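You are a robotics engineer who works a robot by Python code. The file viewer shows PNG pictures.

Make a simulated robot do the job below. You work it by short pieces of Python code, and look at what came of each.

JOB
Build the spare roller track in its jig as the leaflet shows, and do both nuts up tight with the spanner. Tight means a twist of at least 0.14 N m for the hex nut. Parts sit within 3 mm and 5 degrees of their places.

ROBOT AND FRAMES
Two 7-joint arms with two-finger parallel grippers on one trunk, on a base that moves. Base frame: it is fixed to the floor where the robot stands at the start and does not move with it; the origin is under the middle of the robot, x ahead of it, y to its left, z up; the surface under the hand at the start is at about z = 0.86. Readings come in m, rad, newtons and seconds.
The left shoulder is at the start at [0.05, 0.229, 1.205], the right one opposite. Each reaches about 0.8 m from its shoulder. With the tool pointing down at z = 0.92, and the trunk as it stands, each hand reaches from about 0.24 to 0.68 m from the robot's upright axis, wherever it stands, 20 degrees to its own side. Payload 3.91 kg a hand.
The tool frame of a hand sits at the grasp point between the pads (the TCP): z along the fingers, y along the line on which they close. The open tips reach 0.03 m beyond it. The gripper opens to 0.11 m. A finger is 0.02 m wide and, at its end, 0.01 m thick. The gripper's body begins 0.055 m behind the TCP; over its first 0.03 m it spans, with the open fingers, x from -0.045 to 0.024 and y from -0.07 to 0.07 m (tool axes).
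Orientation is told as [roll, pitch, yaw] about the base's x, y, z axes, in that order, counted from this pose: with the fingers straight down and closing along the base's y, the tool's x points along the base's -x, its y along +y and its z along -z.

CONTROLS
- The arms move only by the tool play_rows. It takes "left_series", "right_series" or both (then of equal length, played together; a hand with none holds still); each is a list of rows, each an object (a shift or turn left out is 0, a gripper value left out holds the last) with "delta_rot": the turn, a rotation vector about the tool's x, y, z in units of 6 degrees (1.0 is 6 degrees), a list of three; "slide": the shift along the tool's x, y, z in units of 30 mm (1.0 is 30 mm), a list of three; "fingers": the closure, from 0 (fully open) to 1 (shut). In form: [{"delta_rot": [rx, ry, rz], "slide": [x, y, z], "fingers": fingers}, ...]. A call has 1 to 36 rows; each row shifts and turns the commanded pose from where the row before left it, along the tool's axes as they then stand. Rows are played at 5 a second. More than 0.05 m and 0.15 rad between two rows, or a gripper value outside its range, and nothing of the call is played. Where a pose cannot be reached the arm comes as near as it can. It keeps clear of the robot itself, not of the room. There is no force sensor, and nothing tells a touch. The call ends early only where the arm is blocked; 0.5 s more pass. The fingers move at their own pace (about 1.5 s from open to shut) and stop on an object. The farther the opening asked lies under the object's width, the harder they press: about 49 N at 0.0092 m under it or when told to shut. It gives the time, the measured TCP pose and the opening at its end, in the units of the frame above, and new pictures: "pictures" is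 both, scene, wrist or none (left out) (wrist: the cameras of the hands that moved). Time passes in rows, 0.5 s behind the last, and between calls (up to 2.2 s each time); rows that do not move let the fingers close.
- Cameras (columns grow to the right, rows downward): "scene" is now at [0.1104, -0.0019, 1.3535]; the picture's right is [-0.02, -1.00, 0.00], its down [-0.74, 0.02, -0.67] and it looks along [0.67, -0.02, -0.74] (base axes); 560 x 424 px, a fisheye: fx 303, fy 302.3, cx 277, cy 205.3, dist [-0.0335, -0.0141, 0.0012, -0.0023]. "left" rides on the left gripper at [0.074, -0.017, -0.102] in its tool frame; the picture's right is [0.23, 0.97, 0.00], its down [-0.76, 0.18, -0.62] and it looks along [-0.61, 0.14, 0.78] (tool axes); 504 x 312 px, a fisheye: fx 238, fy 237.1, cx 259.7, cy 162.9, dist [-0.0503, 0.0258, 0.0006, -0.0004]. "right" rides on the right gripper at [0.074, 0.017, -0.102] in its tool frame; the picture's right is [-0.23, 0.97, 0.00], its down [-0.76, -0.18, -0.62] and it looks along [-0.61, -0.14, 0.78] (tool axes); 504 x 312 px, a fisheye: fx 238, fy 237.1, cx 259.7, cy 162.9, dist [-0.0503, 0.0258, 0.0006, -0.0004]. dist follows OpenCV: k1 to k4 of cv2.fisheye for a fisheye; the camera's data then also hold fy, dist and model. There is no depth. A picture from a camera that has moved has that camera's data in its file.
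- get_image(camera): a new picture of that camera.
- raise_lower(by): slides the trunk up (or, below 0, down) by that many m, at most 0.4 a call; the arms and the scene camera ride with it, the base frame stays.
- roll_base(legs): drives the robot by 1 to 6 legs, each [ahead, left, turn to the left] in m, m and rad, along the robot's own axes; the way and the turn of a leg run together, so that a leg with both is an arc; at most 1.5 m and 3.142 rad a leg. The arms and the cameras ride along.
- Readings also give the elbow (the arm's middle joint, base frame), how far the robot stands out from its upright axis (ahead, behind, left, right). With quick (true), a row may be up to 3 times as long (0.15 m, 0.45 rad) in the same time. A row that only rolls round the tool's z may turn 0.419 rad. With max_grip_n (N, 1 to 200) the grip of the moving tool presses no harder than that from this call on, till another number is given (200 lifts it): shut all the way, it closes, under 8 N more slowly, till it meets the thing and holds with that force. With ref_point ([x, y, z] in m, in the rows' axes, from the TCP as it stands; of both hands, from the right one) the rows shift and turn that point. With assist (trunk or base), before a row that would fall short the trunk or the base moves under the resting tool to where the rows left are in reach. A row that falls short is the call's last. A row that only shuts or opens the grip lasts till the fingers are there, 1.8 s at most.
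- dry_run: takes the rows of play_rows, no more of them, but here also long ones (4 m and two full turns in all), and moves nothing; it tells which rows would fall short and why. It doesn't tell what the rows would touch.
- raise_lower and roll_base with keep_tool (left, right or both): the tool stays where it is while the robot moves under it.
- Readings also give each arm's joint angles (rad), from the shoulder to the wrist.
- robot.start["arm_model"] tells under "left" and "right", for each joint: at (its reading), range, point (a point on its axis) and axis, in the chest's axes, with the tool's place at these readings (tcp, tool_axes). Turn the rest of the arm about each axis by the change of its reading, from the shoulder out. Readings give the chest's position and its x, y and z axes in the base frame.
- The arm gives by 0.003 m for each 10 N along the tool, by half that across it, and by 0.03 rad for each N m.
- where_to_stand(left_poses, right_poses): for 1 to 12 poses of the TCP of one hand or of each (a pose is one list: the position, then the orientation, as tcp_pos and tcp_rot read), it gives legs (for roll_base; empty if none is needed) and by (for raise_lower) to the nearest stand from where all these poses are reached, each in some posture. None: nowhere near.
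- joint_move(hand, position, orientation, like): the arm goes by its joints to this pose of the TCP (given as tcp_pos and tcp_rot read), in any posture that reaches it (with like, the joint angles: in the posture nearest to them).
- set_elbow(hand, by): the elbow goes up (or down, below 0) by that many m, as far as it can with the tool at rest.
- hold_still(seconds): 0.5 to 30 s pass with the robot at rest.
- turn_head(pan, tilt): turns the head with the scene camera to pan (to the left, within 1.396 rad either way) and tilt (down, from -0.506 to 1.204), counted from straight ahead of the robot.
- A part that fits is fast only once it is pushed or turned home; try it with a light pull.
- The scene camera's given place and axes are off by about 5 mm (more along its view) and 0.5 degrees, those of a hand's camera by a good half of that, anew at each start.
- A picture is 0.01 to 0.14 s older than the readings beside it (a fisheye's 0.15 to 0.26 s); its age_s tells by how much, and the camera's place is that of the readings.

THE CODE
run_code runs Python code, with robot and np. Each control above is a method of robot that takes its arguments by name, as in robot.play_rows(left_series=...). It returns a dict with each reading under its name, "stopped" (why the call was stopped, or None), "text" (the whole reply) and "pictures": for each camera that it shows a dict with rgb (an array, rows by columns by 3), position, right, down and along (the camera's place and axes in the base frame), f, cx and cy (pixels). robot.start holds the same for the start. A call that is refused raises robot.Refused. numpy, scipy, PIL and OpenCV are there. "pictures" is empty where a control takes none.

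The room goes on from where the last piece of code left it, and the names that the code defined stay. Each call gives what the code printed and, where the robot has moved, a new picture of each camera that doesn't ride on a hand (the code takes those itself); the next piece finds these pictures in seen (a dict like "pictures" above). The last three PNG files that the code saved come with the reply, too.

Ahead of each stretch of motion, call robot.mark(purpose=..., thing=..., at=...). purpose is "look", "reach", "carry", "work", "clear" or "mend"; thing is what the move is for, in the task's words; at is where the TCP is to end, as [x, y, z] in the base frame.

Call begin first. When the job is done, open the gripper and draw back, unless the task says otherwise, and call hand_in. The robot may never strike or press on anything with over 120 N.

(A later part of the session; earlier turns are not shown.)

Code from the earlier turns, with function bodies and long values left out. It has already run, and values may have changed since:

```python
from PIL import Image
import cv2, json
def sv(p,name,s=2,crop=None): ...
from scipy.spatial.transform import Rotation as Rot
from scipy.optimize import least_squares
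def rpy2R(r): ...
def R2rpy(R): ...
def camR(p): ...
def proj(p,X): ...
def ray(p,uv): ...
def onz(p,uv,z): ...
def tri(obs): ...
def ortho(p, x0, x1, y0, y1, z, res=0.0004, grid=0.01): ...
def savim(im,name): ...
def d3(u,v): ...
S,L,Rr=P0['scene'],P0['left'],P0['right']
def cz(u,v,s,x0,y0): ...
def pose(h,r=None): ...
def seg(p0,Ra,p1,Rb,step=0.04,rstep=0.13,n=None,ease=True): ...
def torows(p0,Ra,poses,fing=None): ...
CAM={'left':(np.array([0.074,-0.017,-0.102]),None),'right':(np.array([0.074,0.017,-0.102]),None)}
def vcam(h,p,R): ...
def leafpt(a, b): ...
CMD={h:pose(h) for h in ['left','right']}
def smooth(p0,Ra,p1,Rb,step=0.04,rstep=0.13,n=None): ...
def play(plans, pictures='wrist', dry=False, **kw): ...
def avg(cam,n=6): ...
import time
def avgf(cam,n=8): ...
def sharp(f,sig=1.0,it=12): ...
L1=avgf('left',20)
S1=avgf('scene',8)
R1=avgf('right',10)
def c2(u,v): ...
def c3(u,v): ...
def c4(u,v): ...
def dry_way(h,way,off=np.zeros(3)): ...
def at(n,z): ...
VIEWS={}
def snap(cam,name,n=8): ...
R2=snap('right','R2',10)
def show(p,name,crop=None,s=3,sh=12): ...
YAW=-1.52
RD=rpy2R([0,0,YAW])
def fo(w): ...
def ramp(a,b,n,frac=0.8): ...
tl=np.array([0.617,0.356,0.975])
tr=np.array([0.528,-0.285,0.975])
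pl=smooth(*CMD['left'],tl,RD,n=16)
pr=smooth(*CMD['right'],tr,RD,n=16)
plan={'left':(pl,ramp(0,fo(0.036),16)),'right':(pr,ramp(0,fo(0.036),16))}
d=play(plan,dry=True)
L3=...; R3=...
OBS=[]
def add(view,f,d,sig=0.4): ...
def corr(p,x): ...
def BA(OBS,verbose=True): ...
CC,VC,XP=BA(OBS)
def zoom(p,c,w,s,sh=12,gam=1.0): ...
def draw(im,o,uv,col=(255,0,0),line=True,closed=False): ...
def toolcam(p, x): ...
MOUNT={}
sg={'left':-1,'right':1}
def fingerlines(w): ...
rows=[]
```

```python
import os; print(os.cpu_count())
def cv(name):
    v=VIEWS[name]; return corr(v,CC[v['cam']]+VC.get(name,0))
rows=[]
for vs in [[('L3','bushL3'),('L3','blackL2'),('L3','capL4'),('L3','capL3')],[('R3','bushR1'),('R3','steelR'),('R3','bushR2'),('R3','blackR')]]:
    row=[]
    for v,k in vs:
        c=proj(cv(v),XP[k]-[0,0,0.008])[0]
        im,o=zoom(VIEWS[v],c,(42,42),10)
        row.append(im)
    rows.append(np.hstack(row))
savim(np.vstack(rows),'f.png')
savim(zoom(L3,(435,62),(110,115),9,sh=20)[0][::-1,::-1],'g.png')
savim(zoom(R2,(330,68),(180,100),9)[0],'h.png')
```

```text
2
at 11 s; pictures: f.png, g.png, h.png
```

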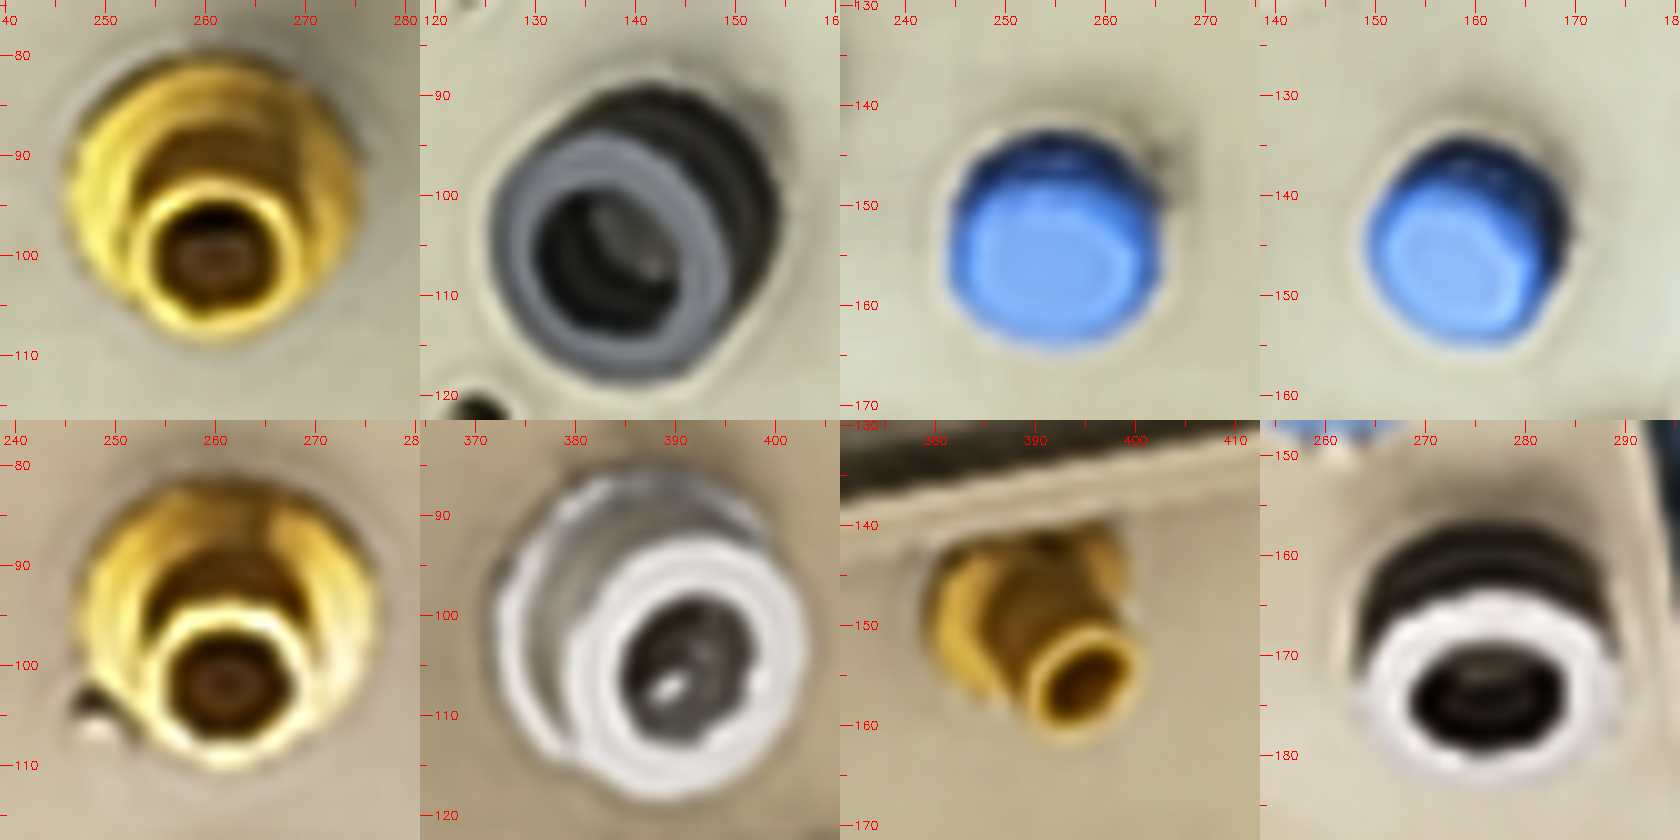

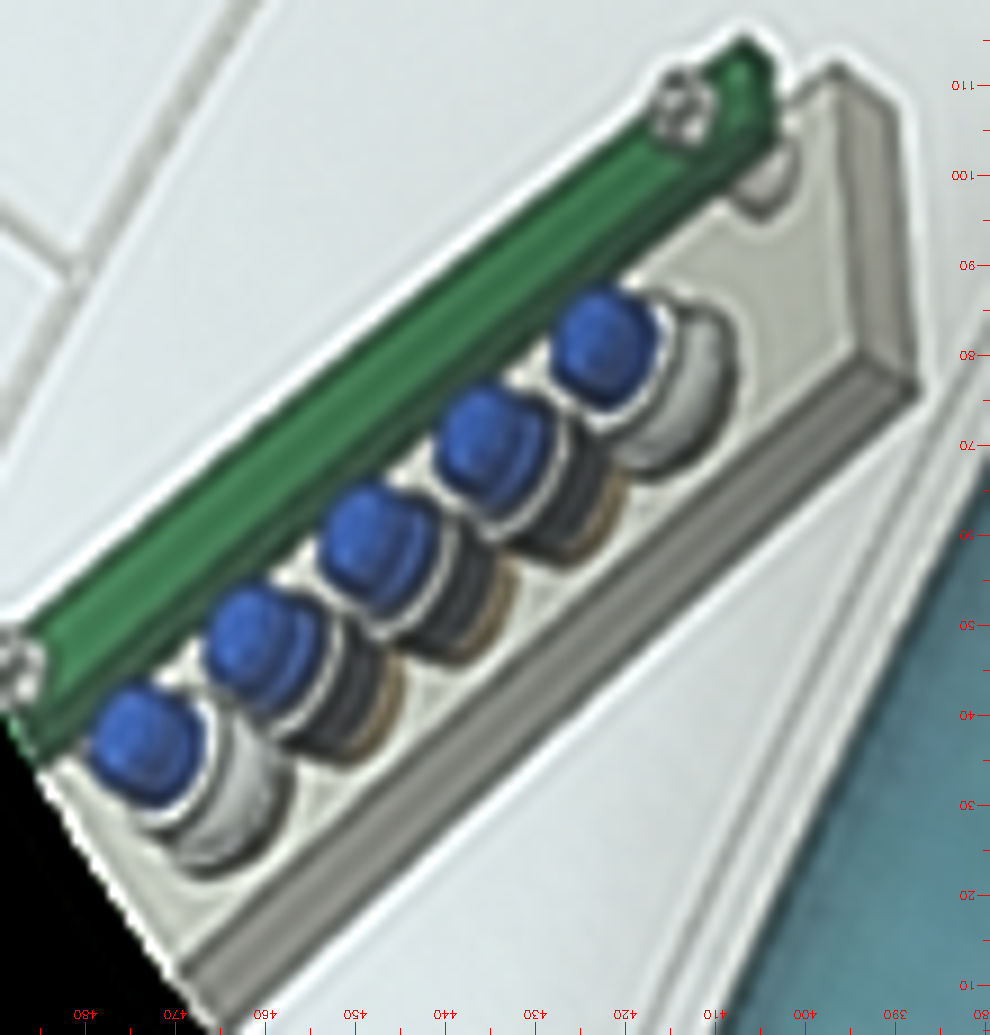

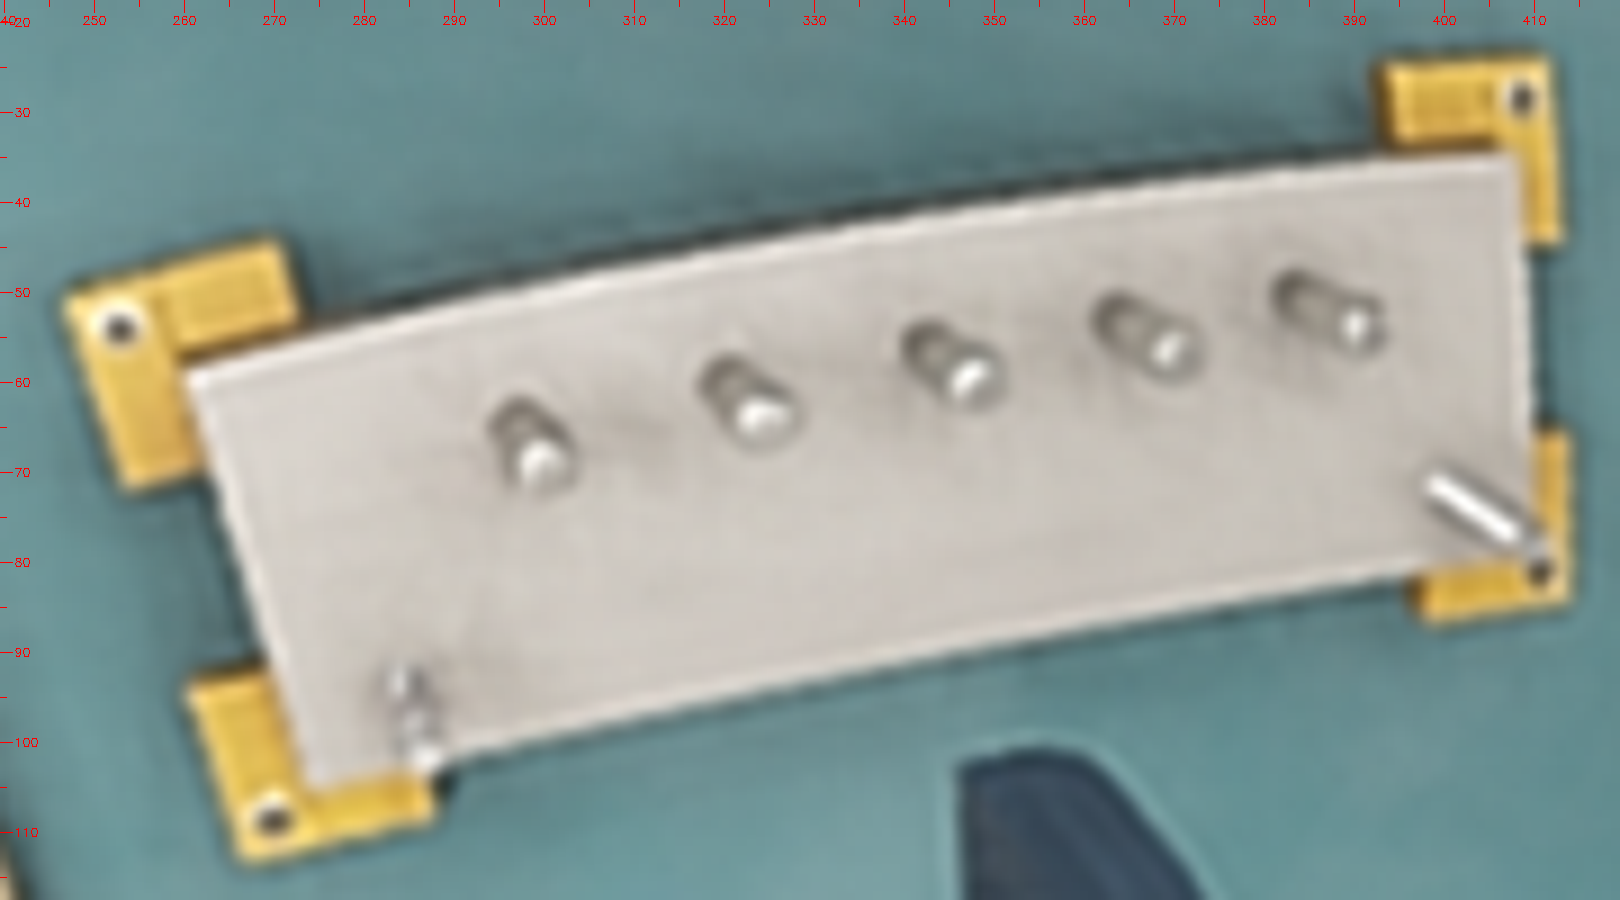

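```python
src=r'''
from scipy.ndimage import map_coordinates
PRM={}; PRI={}
def par(n,v,s): PRM[n]=float(v); PRI[n]=(float(v),float(s))
class Rec(dict):
    def __init__(s,d): s.d=d; s.used=set()
    def __getitem__(s,k): s.used.add(k); return s.d[k]
def camof(vn,P=None,tool=False):
    P=P or PRM; v=VIEWS[vn]; c=v['cam']
    C=np.array([P['C%s%d'%(c,i)] for i in range(6)])
    if tool: return toolcam(v,C+np.array([P['D%s%d'%(c,i)] for i in range(6)]))
    return corr(v,C+np.array([P['V%s_%d'%(vn,i)] for i in range(6)]))
def toolpose(vn):
    a=camof(vn); b=camof(vn,tool=True); R=camR(a)@camR(b).T
    return a['position']-R@b['position'],R
def fastproj(pos,M,v,X):
    c=(X-pos)@M; r=np.hypot(c[:,0],c[:,1]); th=np.arctan2(r,c[:,2]); k=v['dist']; t2=th*th
    s=th*(1+t2*(k[0]+t2*(k[1]+t2*(k[2]+t2*k[3]))))/np.maximum(r,1e-12)
    return np.stack([v['f']*c[:,0]*s+v['cx'],v['fy']*c[:,1]*s+v['cy']],1)
# shapes: list of stacked cylinders (r,z0,z1), hole radius, top chamfer
def shape(t,P):
    if t=='bush': return [(P['bush_rf'],0,P['bush_hf']),(P['bush_r'],P['bush_hf'],P['bush_h'])],P['bush_ri'],0
    if t=='steel': return [(P['steel_rf'],0,P['steel_hf']),(P['steel_r'],P['steel_hf'],P['steel_h'])],P['steel_ri'],0
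    if t in('black','sp'): return [(P[t+'_r'],0,P[t+'_h'])],P[t+'_ri'],0
    if t in('cap','pin','stud'): return [(P[t+'_r'],0,P[t+'_h']-P[t+'_c'])],None,P[t+'_c']
class Rev:
    def __init__(s,name,t,base,up=1,skip=()): s.name=name; s.t=t; s.base=base; s.up=up; s.skip=skip
    def feats(s):
        out=[]; cyl,ri,ch=shape(s.t,PRM)
        def circ(get,a0=0,a1=2*np.pi):
            def f(P,cp,t):
                b=s.base(P); r,z=get(*shape(s.t,P)); a=a0+(a1-a0)*t
                return b+np.stack([r*np.cos(a),r*np.sin(a),0*a+z*s.up],1)
            return f
        def side(i,sg):
            def f(P,cp,t):
                b=s.base(P); r,z0,z1=shape(s.t,P)[0][i]; d=cp[:2]-b[:2]; D=np.hypot(*d)
                a=np.arctan2(d[1],d[0])+sg*np.arccos(min(1,r/D))
                return b+np.stack([0*t+r*np.cos(a),0*t+r*np.sin(a),(z0+(z1-z0)*(0.1+0.8*t))*s.up],1)
            return f
        for i in range(len(cyl)):
            if cyl[i][2]-cyl[i][1]>0.005: out+=[('s%da'%i,side(i,1),None),('s%db'%i,side(i,-1),None)]
            if i==0 or s.t=='bush': out.append(('b%d'%i,circ(lambda c,ri,ch,i=i:(c[i][0],c[i][1])),'near'))
            last=i==len(cyl)-1
            if ch: out.append(('t%d'%i,circ(lambda c,ri,ch,i=i:(c[i][0]-0.3*ch,c[i][2]+0.5*ch)),'far'))
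            else: out.append(('t%d'%i,circ(lambda c,ri,ch,i=i:(c[i][0],c[i][2])),None if last else 'far'))
        if ri: out.append(('hole',circ(lambda c,ri,ch:(ri,c[-1][2])),None))
        return [o for o in out if o[0] not in s.skip]
    def hit(s,cp,X,m=0.0):
        b=s.base(PRM); cyl,ri,ch=shape(s.t,PRM); h=np.zeros(len(X),bool); d=X-cp
        for i,(r,z0,z1) in enumerate(cyl):
            if i==len(cyl)-1: z1=z1+0.6*ch
            za,zb=b[2]+(z0-m)*s.up,b[2]+(z1+m)*s.up
            ta=(za-cp[2])/d[:,2]; tb=(zb-cp[2])/d[:,2]; t0=np.maximum(np.minimum(ta,tb),0); t1=np.minimum(np.maximum(ta,tb),1)
            e=cp[:2]-b[:2]; tt=np.clip(-(d[:,:2]@e)/np.maximum((d[:,:2]**2).sum(1),1e-12),t0,t1)
            h|=(t1>t0)&(np.linalg.norm(e+d[:,:2]*tt[:,None],axis=1)<r+m)
        return h
class Box:
    # get(P)-> centre xy, yaw, (x0,x1,y0,y1,z0,z1); edges: list of names
    def __init__(s,name,get,edges=('x0','x1','y0','y1'),mode='sil'): s.name=name; s.get=get; s.edges=edges; s.mode=mode
    def loc(s,P,L):
        c,a,_=s.get(P); ca,sa=np.cos(a),np.sin(a)
        return np.stack([c[0]+ca*L[:,0]-sa*L[:,1],c[1]+sa*L[:,0]+ca*L[:,1],L[:,2]],1)
    def toloc(s,X):
        c,a,_=s.get(PRM); ca,sa=np.cos(a),np.sin(a); X=np.atleast_2d(X); dx=X[:,0]-c[0]; dy=X[:,1]-c[1]
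        return np.stack([ca*dx+sa*dy,-sa*dx+ca*dy,X[:,2]],1)
    def feats(s):
        out=[]
        for e in s.edges:
            def f(P,cp,t,e=e):
                x0,x1,y0,y1,z0,z1=s.get(P)[2]; L=np.zeros((len(t),3)); L[:,2]=z1; m=0.002
                if e[0]=='x': L[:,0]=x0 if e[1]=='0' else x1; L[:,1]=y0+m+(y1-y0-2*m)*t
                else: L[:,1]=y0 if e[1]=='0' else y1; L[:,0]=x0+m+(x1-x0-2*m)*t
                return s.loc(P,L)
            out.append((e,f,'box'))
        return out
    def facing(s,e,cp):
        c=s.toloc(cp)[0]; x0,x1,y0,y1,z0,z1=s.get(PRM)[2]
        return {'x0':x0-c[0],'x1':c[0]-x1,'y0':y0-c[1],'y1':c[1]-y1}[e]/abs(c[2]-z1)*(z1-z0)
    def hit(s,cp,X,m=0.0):
        b=np.array(s.get(PRM)[2]).reshape(3,2); return boxhit(s.toloc(cp)[0],s.toloc(X),b[:,0]-m,b[:,1]+m)
def boxhit(c,X,lo,hi):
    d=X-c; d=np.where(np.abs(d)<1e-12,1e-12,d); ta=(lo-c)/d; tb=(hi-c)/d
    t0=np.maximum(np.minimum(ta,tb).max(1),0); t1=np.minimum(np.maximum(ta,tb).min(1),1); return t1>t0
def fingerhit(cp,X,w,m=0.001):
    h=np.zeros(len(X),bool); a=w/2+PRM['f_d']
    for s in(-1,1):
        for y0,y1,z0,z1 in [(a,a+0.0105,-0.06,0.03),(a,a+0.019,-0.06,0.009),(a,a+0.024,-0.06,-0.012)]:
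            lo=np.array([-0.01-m,min(s*y0,s*y1)-m,z0]); hi=np.array([0.01+m,max(s*y0,s*y1)+m,z1+m]); h|=boxhit(cp,X,lo,hi)
    return h
BODY={'left':np.array([(0,215),(62,200),(72,175),(92,165),(250,195),(410,217),(430,262),(470,312),(0,312)]),'right':np.array([(60,312),(88,262),(100,220),(250,215),(420,178),(448,195),(504,260),(504,312)])}
def freemask(vn):
    v=VIEWS[vn]; m=np.ones(v['rgb'].shape[:2],np.uint8)
    if v['cam']!='scene': cv2.fillPoly(m,[BODY[v['cam']].astype(np.int32)],0)
    yy,xx=np.mgrid[:m.shape[0],:m.shape[1]]
    m[np.hypot(xx-m.shape[1]/2,yy-m.shape[0]/2)>(245 if v['cam']!='scene' else 300)]=0
    for poly in v.get('mask',[]): cv2.fillPoly(m,[np.array(poly,np.int32)],0)
    m[:3]=0; m[-3:]=0; m[:,:3]=0; m[:,-3:]=0
    return m
class Fingers:
    name='fingers'
    def __init__(s,w): s.w=w
    def feats(s):
        out=[]
        for sg in(-1,1):
            def a(P,cp,t,sg=sg): return np.stack([0*t+P['f_x'],sg*(s.w/2+P['f_d']+0.0015+0.004*t),0*t+P['f_z']],1)
            def b(P,cp,t,sg=sg): return np.stack([P['f_x']*(0.8-1.6*t),0*t+sg*(s.w/2+P['f_d']),0*t+P['f_z']],1)
            def c(P,cp,t,sg=sg): return np.stack([0*t-P['f_x'],0*t+sg*(s.w/2+P['f_d']),0.027-0.04*t],1)
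            out+=[('tipa%d'%sg,a,None),('tipb%d'%sg,b,('in',sg)),('back%d'%sg,c,('in',sg))]
        return out
def findedge(v,uv,n,R,minG=6):
    if 'lin' not in v: v['lin']=sharp(v['flt'],0.8,3).astype(np.float32) if v['cam']!='scene' else cv2.GaussianBlur(v['flt'],(0,0),0.4)
    ss=np.arange(-R-1,R+1.01,0.25); tg=np.stack([-n[:,1],n[:,0]],1); prof=0
    for k in(-0.7,0,0.7):
        Q=(uv+tg*k)[:,None,:]+n[:,None,:]*ss[None,:,None]
        prof=prof+np.stack([map_coordinates(v['lin'][...,c],[Q[...,1],Q[...,0]],order=1,mode='nearest') for c in range(3)],-1)/3
    dg=prof[:,4:]-prof[:,:-4]; ss=ss[2:-2]
    lum=dg.mean(-1,keepdims=True); g=np.sqrt((lum[...,0])**2+3*((dg-lum)**2).sum(-1))
    pk=(g[:,1:-1]>=g[:,:-2])&(g[:,1:-1]>g[:,2:]); sc=np.where(pk,g[:,1:-1]*np.exp(-0.5*(ss[1:-1]/(0.7*R))**2),0)
    i=sc.argmax(1)+1; ar=np.arange(len(uv)); G=g[ar,i]; ok=(sc.max(1)>0)&(G>minG)
    W=np.maximum(g-0.7*G[:,None],0)*(np.abs(ss[None]-ss[i][:,None])<=0.76); off=(W*ss).sum(1)/np.maximum(W.sum(1),1e-9)
    return uv+n*off[:,None],G,ok
def measure(vn,objs,R=1.5,use=None,step=2.0):
    v=VIEWS[vn]; blocks=[]; fm=freemask(vn); hand=v['cam']!='scene'
    wobjs=objs; tobjs=list(v.get('held',[]))+([Fingers(v['open'])] if hand and v.get('fing',True) else [])
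    if hand: tp,tR=toolpose(vn); tc=camof(vn,tool=True)['position']
    for tool,ob in [(False,o) for o in wobjs]+[(True,o) for o in tobjs]:
        if use is not None and ob.name not in use: continue
        cam=camof(vn,tool=tool); cp=cam['position']; M=camR(cam)
        for fn,f,mode in ob.feats():
            if (ob.name,fn) in v.get('skip',()): continue
            u=fastproj(cp,M,v,f(PRM,cp,np.linspace(0,1,9)))
            if u[:,0].max()<0 or u[:,0].min()>fm.shape[1] or u[:,1].max()<0 or u[:,1].min()>fm.shape[0]: continue
            ln=np.linalg.norm(np.diff(u,axis=0),axis=1).sum(); N=int(min(60,ln/step))
            if N<2: continue
            if mode=='box' and ob.mode=='sil' and ob.facing(fn,cp)>0.0002: continue
            if isinstance(mode,tuple) and mode[1]*(cp[1]-mode[1]*(v['open']/2+PRM['f_d']))>-0.004: continue
            t=(np.arange(N)+0.5)/N; X=f(PRM,cp,t); uv=fastproj(cp,M,v,X); tg=fastproj(cp,M,v,f(PRM,cp,t+1e-4))-uv
            tg/=np.maximum(np.linalg.norm(tg,axis=1,keepdims=True),1e-12); n=np.stack([-tg[:,1],tg[:,0]],1)
            ui=np.round(uv).astype(int); ok=(ui[:,0]>=0)&(ui[:,0]<fm.shape[1])&(ui[:,1]>=0)&(ui[:,1]<fm.shape[0])
            ok[ok]&=fm[ui[ok,1],ui[ok,0]]>0
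            if not ok.any(): continue
            if mode in('near','far'):
                b=ob.base(PRM); e=X[:,:2]-b[:2]; d=cp[:2]-b[:2]; cs=(e@d)/np.linalg.norm(e,axis=1)/np.linalg.norm(d)-np.linalg.norm(e,axis=1)/np.linalg.norm(d)
                ok&=(cs>0.0) if mode=='near' else (cs<0.0)
            Xw=X@tR.T+tp if tool else X; cw=camof(vn)['position']; Xs=Xw+(cw-Xw)/np.linalg.norm(cw-Xw,axis=1,keepdims=True)*0.0006
            if not tool:
                for o2 in wobjs:
                    if o2 is ob: ok&=~o2.hit(cw,Xs,-0.0003)
                    else: ok&=~(o2.hit(cw,Xs,0.0)|(o2.hit(cw,Xs,0.0009)&~o2.hit(Xs[0]*0+cw,Xs*0+cw,0)&(o2.hit(cw,Xs+(cw-Xs)*0.03,0.0009))))
            if hand and ob.name!='fingers':
                Xt=(Xs-tp)@tR; ok&=~fingerhit(tc,Xt,v['open'],0.0012 if not tool else 0.0004)
                for o2 in v.get('held',[]): ok&=~o2.hit(tc,Xt,-0.0003 if o2 is ob else 0.001)
            if ob.name=='fingers':
                for o2 in v.get('held',[]): ok&=~o2.hit(tc,X,0.001)
            if ok.sum()<2: continue
            m,G,k=findedge(v,uv[ok],n[ok],R)
            if k.sum()<2: continue
            sig=np.sqrt(0.35**2+(5/G[k])**2)*np.sqrt(1+k.sum()/8.)*(1.3 if not hand else 1)*getattr(ob,'wt',1)
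            blocks.append(dict(vn=vn,tool=tool,ob=ob,fn=fn,f=f,t=t[ok][k],n=n[ok][k],m=m[k],sig=sig))
    return blocks
def ptblock(vn,name,f,uv,sig,tool=False):
    class O: pass
    o=O(); o.name=name
    return dict(vn=vn,tool=tool,ob=o,fn='pt',f=lambda P,cp,t:np.array([f(P),f(P)]),t=np.zeros(2),n=np.eye(2),m=np.array([uv,uv],float),sig=np.array([sig,sig]))
def solve(blocks,free=None,iters=3,c=0.45,extra=None):
    for b in blocks:
        if 'used' not in b:
            r=Rec(PRM); b['f'](r,camof(b['vn'],tool=b['tool'])['position'],b['t']); b['used']=sorted(r.used)
        cn=VIEWS[b['vn']]['cam']
        b['cn']=[['C%s%d'%(cn,i) for i in range(6)],[('D%s%d'%(cn,i)) if b['tool'] else 'V%s_%d'%(b['vn'],i) for i in range(6)]]
    names=sorted({k for b in blocks for k in b['used']+b['cn'][0]+b['cn'][1] if PRI[k][1]>0 and (free is None or free(k))}); ix={k:i for i,k in enumerate(names)}
    for it in range(iters):
        H=np.zeros((len(names),)*2); g=np.zeros(len(names)); cache={}
        for b in blocks:
            key=(b['vn'],b['tool']); v=VIEWS[b['vn']]
            if key not in cache:
                cam=camof(key[0],tool=key[1]); lst=[(cam['position'],camR(cam))]
                for i in range(6):
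                    e=np.zeros(6); e[i]=1e-6; c2_=corr(cam,e); lst.append((c2_['position'],camR(c2_)))
                cache[key]=lst
            cs=cache[key]; cp,M=cs[0]; X=b['f'](PRM,cp,b['t'])
            rs=lambda cp,M,X:((fastproj(cp,M,v,X)-b['m'])*b['n']).sum(1)
            r=rs(cp,M,X); b['r']=r; cols=[];J=[]
            for i in range(6):
                ks=[k for k in (b['cn'][0][i],b['cn'][1][i]) if k in ix]
                if ks:
                    d=(rs(*cs[i+1],X)-r)/1e-6
                    for k in ks: cols.append(ix[k]); J.append(d)
            for k in b['used']:
                if k in ix:
                    PRM[k]+=1e-6; d=(rs(cp,M,b['f'](PRM,cp,b['t']))-r)/1e-6; PRM[k]-=1e-6; cols.append(ix[k]); J.append(d)
            if not cols: continue
            J=np.array(J).T; w=1/b['sig']**2/(1+(r/(c if b['fn']!='pt' else 1.5))**2)
            H[np.ix_(cols,cols)]+=J.T@(J*w[:,None]); g[cols]+=J.T@(w*r)
        for k,i in ix.items(): H[i,i]+=1/PRI[k][1]**2; g[i]+=(PRM[k]-PRI[k][0])/PRI[k][1]**2
        dx=-np.linalg.solve(H,g)
        for k,i in ix.items(): PRM[k]+=dx[i]
    sd=np.sqrt(np.diag(np.linalg.inv(H))); SD.update(zip(names,sd))
SD={}
def overlay(vn,blocks,c,w,s,gam=1.0,sh=8):
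    im,o=zoom(VIEWS[vn],c,w,s,sh=sh,gam=gam); im=np.ascontiguousarray(im)
    for b in blocks:
        if b['vn']!=vn: continue
        cam=camof(vn,tool=b['tool']); uv=proj(cam,b['f'](PRM,cam['position'],b['t'])); r=((uv-b['m'])*b['n']).sum(1)
        for q,e in zip(uv,r): draw(im,o,q,(255,0,0) if abs(e)<0.6 else (255,0,255),line=False)
    return im
def pr(*pre):
    for p in pre: print('  '.join('%s %.2f(%.2f)'%(k,PRM[k]*1e3,SD.get(k,0)*1e3) for k in PRM if k.startswith(p)))
def regview(vn,sp=0.0005,sr=0.0015):
    for i in range(6): par('V%s_%d'%(vn,i),0,sp if i<3 else sr)
'''
open('fit.py','w').write(src); exec(src)
for c,(a,b) in {'scene':(.005,.009),'left':(.003,.005),'right':(.003,.005)}.items():
    for i in range(6):
        par('C%s%d'%(c,i),0,a if i<3 else b); PRM['C%s%d'%(c,i)]=CC[c][i]
        if c!='scene': par('D%s%d'%(c,i),0,0.0004 if i<3 else 0.0015)
for vn in VIEWS: regview(vn)
for k,v,s in [('f_x',0.01,0.0003),('f_z',0.03,0.0004),('f_d',0.0012,0.002),('zt',0.860,0.005),('ztray',0.867,0.005),('zplate',0.877,0.005),('zblk',0.868,0.005),
 ('bush_rf',0.013,0.002),('bush_hf',0.003,0.001),('bush_r',0.007,0.002),('bush_h',0.020,0.003),('bush_ri',0.005,0.002),
 ('steel_rf',0.0155,0.002),('steel_hf',0.003,0.001),('steel_r',0.013,0.002),('steel_h',0.015,0.003),('steel_ri',0.0077,0.002),
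 ('black_r',0.013,0.002),('black_h',0.015,0.003),('black_ri',0.0077,0.002),('sp_r',0.0072,0.002),('sp_h',0.015,0.003),('sp_ri',0.0037,0.002),
 ('cap_r',0.0105,0.002),('cap_h',0.011,0.003),('cap_c',0.0015,0),('pin_r',0.0045,0.002),('pin_h',0.019,0.004),('pin_c',0.0012,0),('stud_r',0.003,0.001),('stud_h',0.03,0.005),('stud_c',0.001,0)]: par(k,v,s)
# first: points + fingertips, to settle the mounts
PT=[]
for k,x in XP.items():
    par(k+'_x',x[0],0.01); par(k+'_y',x[1],0.01)
def ptf(k):
    z={'tL':lambda P:P['ztray']+0.0005,'tR':lambda P:P['ztray']+0.0005,'jf':lambda P:P['zblk']+0.0005,'jn':lambda P:P['zblk']+0.0005,'ca':lambda P:P['ztray']+P['cap_h'],'bu':lambda P:P['ztray']+P['bush_h'],'bl':lambda P:P['ztray']+P['black_h'],'st':lambda P:P['ztray']+P['steel_h'],'sp':lambda P:P['ztray']+P['sp_h'],'nu':lambda P:P['ztray']+P['nut_h'],'ra':lambda P:P['zrail']}[k[:2]]
    return lambda P:np.array([P[k+'_x'],P[k+'_y'],z(P)])
par('nut_h',0.007,0.002); par('zrail',0.886,0.005)
for vn,k,uv,s in OBS: PT.append(ptblock(vn,k,ptf(k),uv,s*(1 if k[0] in 'tjr' else 1.6)))
def fp(sx,sy,w): return lambda P:np.array([sx*P['f_x'],sy*(w/2+P['f_d']),P['f_z']])
VIEWS['L1']=L1; regview('L1')
FP=[]
for vn,sx,sy,uv in [('L1',1,-1,(171.5,99.3)),('L1',-1,-1,(170.6,125)),('L1',1,1,(340.7,133.4)),('L1',-1,1,(331,154.5)),('L3',1,-1,(229.3,108)),('L3',1,1,(289,120.3)),('L3',-1,1,(280.3,145.7)),
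  ('R2',1,-1,(173.7,137.3)),('R2',-1,-1,(184,160)),('R2',1,1,(345.6,102.3)),('R2',-1,1,(346.3,129)),('R3',1,-1,(225.6,125)),('R3',-1,-1,(233.6,150.3)),('R3',1,1,(286.2,112))]:
    FP.append(ptblock(vn,'ftip',fp(sx,sy,VIEWS[vn]['open']),uv,0.6,tool=True))
solve(PT+FP,iters=5)
pr('Cscene','Cleft','Cright','Dleft','Dright','f_','z','bush_','cap_','black_','bushL3','bushR1')
print([b['r'].round(1).tolist() for b in FP])
```

```text
Cscene0 1.62(1.67)  Cscene1 -0.37(1.88)  Cscene2 -3.72(1.05)  Cscene3 5.28(3.00)  Cscene4 6.80(2.49)  Cscene5 3.11(1.59)
Cleft0 2.49(0.65)  Cleft1 0.10(0.70)  Cleft2 0.27(0.93)  Cleft3 1.53(2.68)  Cleft4 -1.53(2.34)  Cleft5 1.95(1.96)
Cright0 1.26(0.55)  Cright1 -3.28(0.66)  Cright2 3.35(0.80)  Cright3 1.64(2.44)  Cright4 -2.01(1.98)  Cright5 -2.12(1.57)
Dleft0 -0.02(0.38)  Dleft1 -0.13(0.38)  Dleft2 0.10(0.39)  Dleft3 0.19(1.47)  Dleft4 -0.14(1.45)  Dleft5 0.24(1.42)
Dright0 -0.18(0.35)  Dright1 0.12(0.36)  Dright2 -0.01(0.38)  Dright3 -0.15(1.45)  Dright4 -0.40(1.43)  Dright5 0.31(1.39)
f_x 9.75(0.12)  f_z 29.92(0.39)  f_d 1.15(0.22)
zt 860.00(0.00)  ztray 867.35(0.97)  zplate 877.00(0.00)  zblk 866.92(1.09)  zrail 885.34(1.46)
bush_rf 13.00(0.00)  bush_hf 3.00(0.00)  bush_r 7.00(0.00)  bush_h 18.08(0.68)  bush_ri 5.00(0.00)
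cap_r 10.50(0.00)  cap_h 8.54(0.64)  cap_c 1.50(0.00)
black_r 13.00(0.00)  black_h 12.27(1.00)  black_ri 7.70(0.00)
bushL3_x 621.46(0.83)  bushL3_y 351.36(0.89)
bushR1_x 527.31(0.67)  bushR1_y -291.88(0.76)
[[0.3, -0.4], [0.1, 0.1], [0.1, -0.4], [-0.9, 0.9], [-0.2, 0.2], [0.0, 0.1], [0.3, -0.5], [-0.5, 0.0], [0.4, -0.2], [-0.2, 0.2], [0.2, 0.3], [-0.7, -0.1], [0.2, -0.5], [0.2, 0.3]]
at 11 s; pictures: none, as the robot has not moved
```

```python
cS=camof('S2'); cR=camof('R2')
f2=lambda u,v:cz(u,v,11,208,220); fh=lambda u,v:cz(u,v,9,240,18)
for n,a,b in [('pl nl',(178,607),(1515,152)),('pl nr',(1530,502),(184,372)),('pl fr',(1448,155),(308,790)),('pin1 top',(447,412),(1357,324)),('pin3 top',(860,382),(972,373)),('pin5 top',(1263,347),(541,460)),('studL top',(268,192),(1532,550)),('studR top',(1383,120),(425,750)),('blk nl',(92,712),(1548,58)),('blk nr',(1625,588),(64,298))]:
    print(n,*tri([(cS,f2(*a)),(cR,fh(*b))]))
for k in ['jfl','jnl','jfr','jnr','tLfl','tLnl','tLfr','tLnr','tRfl','tRnl','tRfr','tRnr','railA','railB']: print(k,PRM[k+'_x'],PRM[k+'_y'])
```

```text
pl nl [0.5283 0.0247 0.8769] [array([-0.2, -0.3]), array([-0.3, -0.4])]
pl nr [ 0.5427 -0.2042  0.8732] [array([0.1, 0.1]), array([0.1, 0.1])]
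pl fr [ 0.6182 -0.2008  0.8734] [array([-0.1, -0.1]), array([-0.1, -0.1])]
pin1 top [ 0.5523 -0.0213  0.899 ] [array([-0.2, -0.2]), array([-0.3, -0.3])]
pin3 top [ 0.5552 -0.0888  0.9006] [array([-0. , -0.1]), array([-0.1, -0.1])]
pin5 top [ 0.5597 -0.1556  0.9003] [array([-0.1, -0.1]), array([-0.1, -0.1])]
studL top [0.5908 0.0091 0.9073] [array([0., 0.]), array([0., 0.])]
studR top [ 0.5992 -0.1806  0.9091] [array([0.1, 0.1]), array([0.1, 0.1])]
blk nl [0.513  0.0395 0.8672] [array([-0.1, -0.2]), array([-0.2, -0.2])]
blk nr [ 0.5274 -0.2198  0.868 ] [array([0.1, 0. ]), array([0.1, 0. ])]
jfl 0.6115129045802253 0.03745359848981425
jnl 0.5211465323573302 0.03315344775790044
jfr 0.6254066457889431 -0.20744267374587608
jnr 0.5343993952633629 -0.21241352121975943
tLfl 0.6703667250879825 0.38214404918968703
tLnl 0.4446021433507238 0.3696074761224109
tLfr 0.6864670422609179 0.09716183602131284
tLnr 0.4604534244179233 0.08411512962227352
tRfl 0.7065341494025273 -0.2583394074817436
tRnl 0.4796864083222439 -0.27036688224847516
tRfr 0.7206946390034952 -0.5240974951186488
tRnr 0.4943684319184977 -0.5361333582331371
railA 0.5948216545047897 -0.29921241773505425
railB 0.5838563253559497 -0.4902742978123733
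at 11 s; pictures: none, as the robot has not moved
```

```python
par('j_x',0.5732,0.005); par('j_y',-0.0873,0.005); par('j_a',0.055,0.02)
par('pl_hx',0.0375,0.003); par('pl_hy',0.114,0.003); par('pl_x',0,0.0007); par('pl_y',0,0.0007); par('pl_a',0,0.004)
par('bk_ox',0.052,0.003); par('bk_oy',0.130,0.003); par('bk_w',0.014,0.002); par('bk_l',0.034,0.003); par('sc_x',0.0454,0.002); par('sc_y',0.1226,0.002)
par('pin_u',-0.0175,0.003); par('pin_v',0,0.002); par('pin_p',0.0337,0.001); par('stud_u',0.022,0.003); par('stud_v',0.0952,0.002)
PRM['zplate']=0.875; PRM['pin_h']=0.025; PRI['pin_h']=(0.025,0.004); PRM['stud_h']=0.033; PRI['stud_h']=(0.033,0.004)
def jl(P,u,v,z,pl=False):
    a=P['j_a']+(P['pl_a'] if pl else 0)
    if pl: u=u+P['pl_x']; v=v+P['pl_y']
    return np.array([P['j_x']+np.cos(a)*u-np.sin(a)*v,P['j_y']+np.sin(a)*u+np.cos(a)*v,z])
def pinpos(i,P=PRM): return jl(P,P['pin_u'],P['pin_v']+(3-i)*P['pin_p'],P['zplate'],True)
def studpos(s,P=PRM): return jl(P,P['stud_u'],P['pin_v']+s*P['stud_v'],P['zplate'],True)
OB={}
OB['plate']=Box('plate',lambda P:(jl(P,0,0,0,True),P['j_a']+P['pl_a'],(-P['pl_hx'],P['pl_hx'],-P['pl_hy'],P['pl_hy'],P['zt'],P['zplate'])))
for sx in(-1,1):
    for sy in(-1,1):
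        for arm in(0,1):
            def g(P,sx=sx,sy=sy,arm=arm):
                xs=sorted([sx*P['bk_ox'],sx*(P['bk_ox']-(P['bk_w'] if arm else P['bk_l']))]); ys=sorted([sy*P['bk_oy'],sy*(P['bk_oy']-(P['bk_l'] if arm else P['bk_w']))])
                return (P['j_x'],P['j_y']),P['j_a'],(xs[0],xs[1],ys[0],ys[1],P['zt'],P['zblk'])
            ex=('x1' if sx>0 else 'x0','x0' if sx>0 else 'x1'); ey=('y1' if sy>0 else 'y0','y0' if sy>0 else 'y1')
            n='blk%d%d%d'%(sx,sy,arm); OB[n]=Box(n,g,(ex[0],ey[1]) if arm else (ey[0],ex[1]))
for i in range(1,6): OB['pin%d'%i]=Rev('pin%d'%i,'pin',lambda P,i=i:pinpos(i,P))
for n,s in(('studL',1),('studR',-1)): OB[n]=Rev(n,'stud',lambda P,s=s:studpos(s,P))
for t,(x,y,a,hy) in {'tL':(0.5655,0.2333,0.0555,0.1428),'tR':(0.6003,-0.3972,0.0535,0.1331)}.items():
    par(t+'_x',x,0.005); par(t+'_y',y,0.005); par(t+'_a',a,0.01); par(t+'_sx',0.1133,0.002); par(t+'_sy',hy,0.002)
    OB[t]=Box(t,lambda P,t=t:((P[t+'_x'],P[t+'_y']),P[t+'_a'],(-P[t+'_sx']-P['t_m'],P[t+'_sx']+P['t_m'],-P[t+'_sy']-P['t_m'],P[t+'_sy']+P['t_m'],P['zt'],P['ztray']))); OB[t].wt=1.5
par('t_m',0.007,0.002); par('screw_h',0.0003,0.0005)
def typ(k): return [t for t in('bush','steel','black','cap','sp') if k.startswith(t)][0]
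PARTS=[k for k in XP if k[:2] in('bu','st','bl','ca','sp')]
for k in PARTS: OB[k]=Rev(k,typ(k),lambda P,k=k:np.array([P[k+'_x'],P[k+'_y'],P['ztray']]))
par('rail_x',0.5893,0.005); par('rail_y',-0.3947,0.005); par('rail_a',-0.0573,0.02); par('rail_hx',0.011,0.002); par('rail_hy',0.111,0.003); par('rail_t',0.006,0.002); par('rail_ri',0.004,0.001)
OB['rail']=Box('rail',lambda P:((P['rail_x'],P['rail_y']),P['rail_a'],(-P['rail_hx'],P['rail_hx'],-P['rail_hy'],P['rail_hy'],P['zrail']-P['rail_t'],P['zrail'])))
def ptf2(k):
    if k[0]=='j': return lambda P:jl(P,P['sc_x']*(1 if k[1]=='f' else -1),P['sc_y']*(1 if k[2]=='l' else -1),P['zblk']+P['screw_h'])
    if k[0]=='t':
        t=k[:2]; return lambda P:OB[t].loc(P,np.array([[P[t+'_sx']*(1 if k[2]=='f' else -1),P[t+'_sy']*(1 if k[3]=='l' else -1),P['ztray']+P['screw_h']]]))[0]
    if k[:4]=='rail': return lambda P:OB['rail'].loc(P,np.array([[0,P['stud_v']*(1 if k[4]=='A' else -1),P['zrail']]]))[0]
    return ptf(k)
PT=[ptblock(vn,k,ptf2(k),uv,s*(1 if k[0] in 'tjr' else 2.5)) for vn,k,uv,s in OBS]
solve(PT+FP,iters=3)
for vn in VIEWS: VIEWS[vn]['objs']=list(OB.values())
VIEWS['L1']['objs']=[]
VIEWS['S1']['mask']=[[(320,0),(560,0),(560,150),(445,165),(422,200),(405,198),(410,155),(345,155),(338,199),(324,199)]]
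VIEWS['S2']['mask']=[[(320,0),(560,0),(560,150),(445,165),(422,199),(405,199),(410,155),(345,155),(338,199),(324,199)]]
VIEWS['S3']['mask']=[[(360,170),(425,120),(560,150),(560,230),(455,215),(452,245),(425,252),(410,268),(396,266),(392,200),(362,200)],[(0,110),(50,110),(88,200),(82,230),(60,230),(0,190)]]
BL={}
def refit(vns,R=1.5,free=None,n=1):
    for i in range(n):
        for vn in vns: BL[vn]=measure(vn,VIEWS[vn]['objs'],R)
        solve(sum(BL.values(),[])+PT+FP,free=free,iters=2)
t0=time.time()
vns=['S1','S2','S3','L0','L1','L3','R1','R2','R3']
refit(vns,2.0); refit(vns,1.5,n=2); print(time.time()-t0)
pr('Cscene','Cleft','Cright','Dleft','Dright','f_','z','bush_','cap_','black_','steel_','sp_','pin_','stud_','pl_','bk_','j_','rail_','t_m','bushL3','bushR1')
for vn in vns: pr('V'+vn)
savim(overlay('R2',BL['R2'],(265,90),(400,170),4),'f.png'); savim(overlay('L3',BL['L3'],(215,120),(260,190),6),'g.png'); savim(overlay('R3',BL['R3'],(310,110),(270,210),6),'h.png')
```

```text
<string>:54: RuntimeWarning: divide by zero encountered in divide
<string>:56: RuntimeWarning: invalid value encountered in multiply
31.438013315200806
Cscene0 3.47(0.85)  Cscene1 -2.72(1.07)  Cscene2 -3.75(0.70)  Cscene3 2.58(1.77)  Cscene4 4.55(1.47)  Cscene5 3.85(1.19)
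Cleft0 2.58(0.46)  Cleft1 0.24(0.55)  Cleft2 0.83(0.54)  Cleft3 2.00(1.80)  Cleft4 -2.04(1.48)  Cleft5 3.00(1.17)
Cright0 0.74(0.36)  Cright1 -3.59(0.50)  Cright2 4.05(0.50)  Cright3 0.36(1.52)  Cright4 -0.23(1.25)  Cright5 -1.85(1.04)
Dleft0 -0.07(0.36)  Dleft1 -0.26(0.36)  Dleft2 0.22(0.36)  Dleft3 0.50(1.40)  Dleft4 0.21(1.32)  Dleft5 0.16(1.16)
Dright0 -0.17(0.32)  Dright1 0.39(0.34)  Dright2 -0.04(0.33)  Dright3 -0.28(1.38)  Dright4 -0.20(1.31)  Dright5 1.30(1.09)
f_x 9.64(0.05)  f_z 29.94(0.39)  f_d 0.98(0.09)
zt 860.00(5.00)  ztray 868.38(0.69)  zplate 878.26(0.76)  zblk 868.02(0.74)  zrail 885.69(0.85)
bush_rf 13.20(0.08)  bush_hf 2.54(0.27)  bush_r 6.97(0.08)  bush_h 17.53(0.21)  bush_ri 4.94(0.09)
cap_r 10.70(0.10)  cap_h 10.04(0.28)  cap_c 1.50(0.00)
black_r 14.12(0.08)  black_h 12.34(0.20)  black_ri 8.09(0.11)
steel_rf 17.02(0.19)  steel_hf 2.54(0.75)  steel_r 14.48(0.12)  steel_h 12.03(0.32)  steel_ri 7.78(0.13)
sp_r 8.20(0.15)  sp_h 12.34(0.39)  sp_ri 3.44(0.20)
pin_r 4.78(0.14)  pin_h 16.30(0.75)  pin_c 1.20(0.00)  pin_u -16.12(0.70)  pin_v -0.19(0.16)  pin_p 33.51(0.10)
stud_r 2.72(0.15)  stud_h 33.42(0.93)  stud_c 1.00(0.00)  stud_u 21.56(0.74)  stud_v 95.12(0.20)
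pl_hx 37.46(0.72)  pl_hy 114.99(0.21)  pl_x 0.05(0.65)  pl_y -0.13(0.15)  pl_a -0.89(1.62)
bk_ox 52.77(0.18)  bk_oy 129.90(0.19)  bk_w 14.00(2.00)  bk_l 34.22(0.21)
j_x 573.08(0.42)  j_y -87.73(0.36)  j_a 54.30(1.34)
rail_x 589.08(0.65)  rail_y -394.05(0.69)  rail_a -59.07(2.24)  rail_hx 10.94(0.29)  rail_hy 109.76(0.64)  rail_t 6.00(2.00)  rail_ri 4.00(0.00)
t_m 6.73(0.19)
bushL3_x 621.20(0.55)  bushL3_y 350.82(0.56)
bushR1_x 527.69(0.45)  bushR1_y -292.19(0.47)
VS1_0 0.03(0.44)  VS1_1 0.09(0.45)  VS1_2 -0.16(0.37)  VS1_3 -0.16(1.03)  VS1_4 0.08(0.98)  VS1_5 -0.10(0.92)
VS2_0 0.06(0.43)  VS2_1 -0.04(0.44)  VS2_2 0.30(0.35)  VS2_3 0.20(1.04)  VS2_4 0.26(0.98)  VS2_5 0.29(0.91)
VS3_0 -0.06(0.43)  VS3_1 -0.07(0.45)  VS3_2 -0.17(0.35)  VS3_3 0.03(1.05)  VS3_4 -0.22(0.99)  VS3_5 -0.08(0.92)
VL0_0 0.08(0.43)  VL0_1 -0.02(0.45)  VL0_2 0.08(0.40)  VL0_3 0.47(1.26)  VL0_4 0.06(1.23)  VL0_5 -0.24(1.06)
VL1_0 0.00(0.00)  VL1_1 0.00(0.00)  VL1_2 0.00(0.00)  VL1_3 0.00(0.00)  VL1_4 0.00(0.00)  VL1_5 0.00(0.00)
VL3_0 0.10(0.45)  VL3_1 0.44(0.44)  VL3_2 -0.40(0.41)  VL3_3 -0.80(1.34)  VL3_4 -0.45(1.31)  VL3_5 0.35(1.23)
VR1_0 -0.08(0.38)  VR1_1 -0.13(0.41)  VR1_2 -0.08(0.36)  VR1_3 -0.16(1.14)  VR1_4 -0.62(1.02)  VR1_5 -1.07(0.89)
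VR2_0 0.06(0.37)  VR2_1 -0.48(0.39)  VR2_2 0.11(0.33)  VR2_3 0.59(1.18)  VR2_4 -0.48(1.01)  VR2_5 0.90(0.91)
VR3_0 0.30(0.43)  VR3_1 -0.10(0.39)  VR3_2 0.14(0.38)  VR3_3 -0.11(1.30)  VR3_4 1.29(1.25)  VR3_5 -1.29(1.09)
at 11 s; pictures: f.png, g.png, h.png
```

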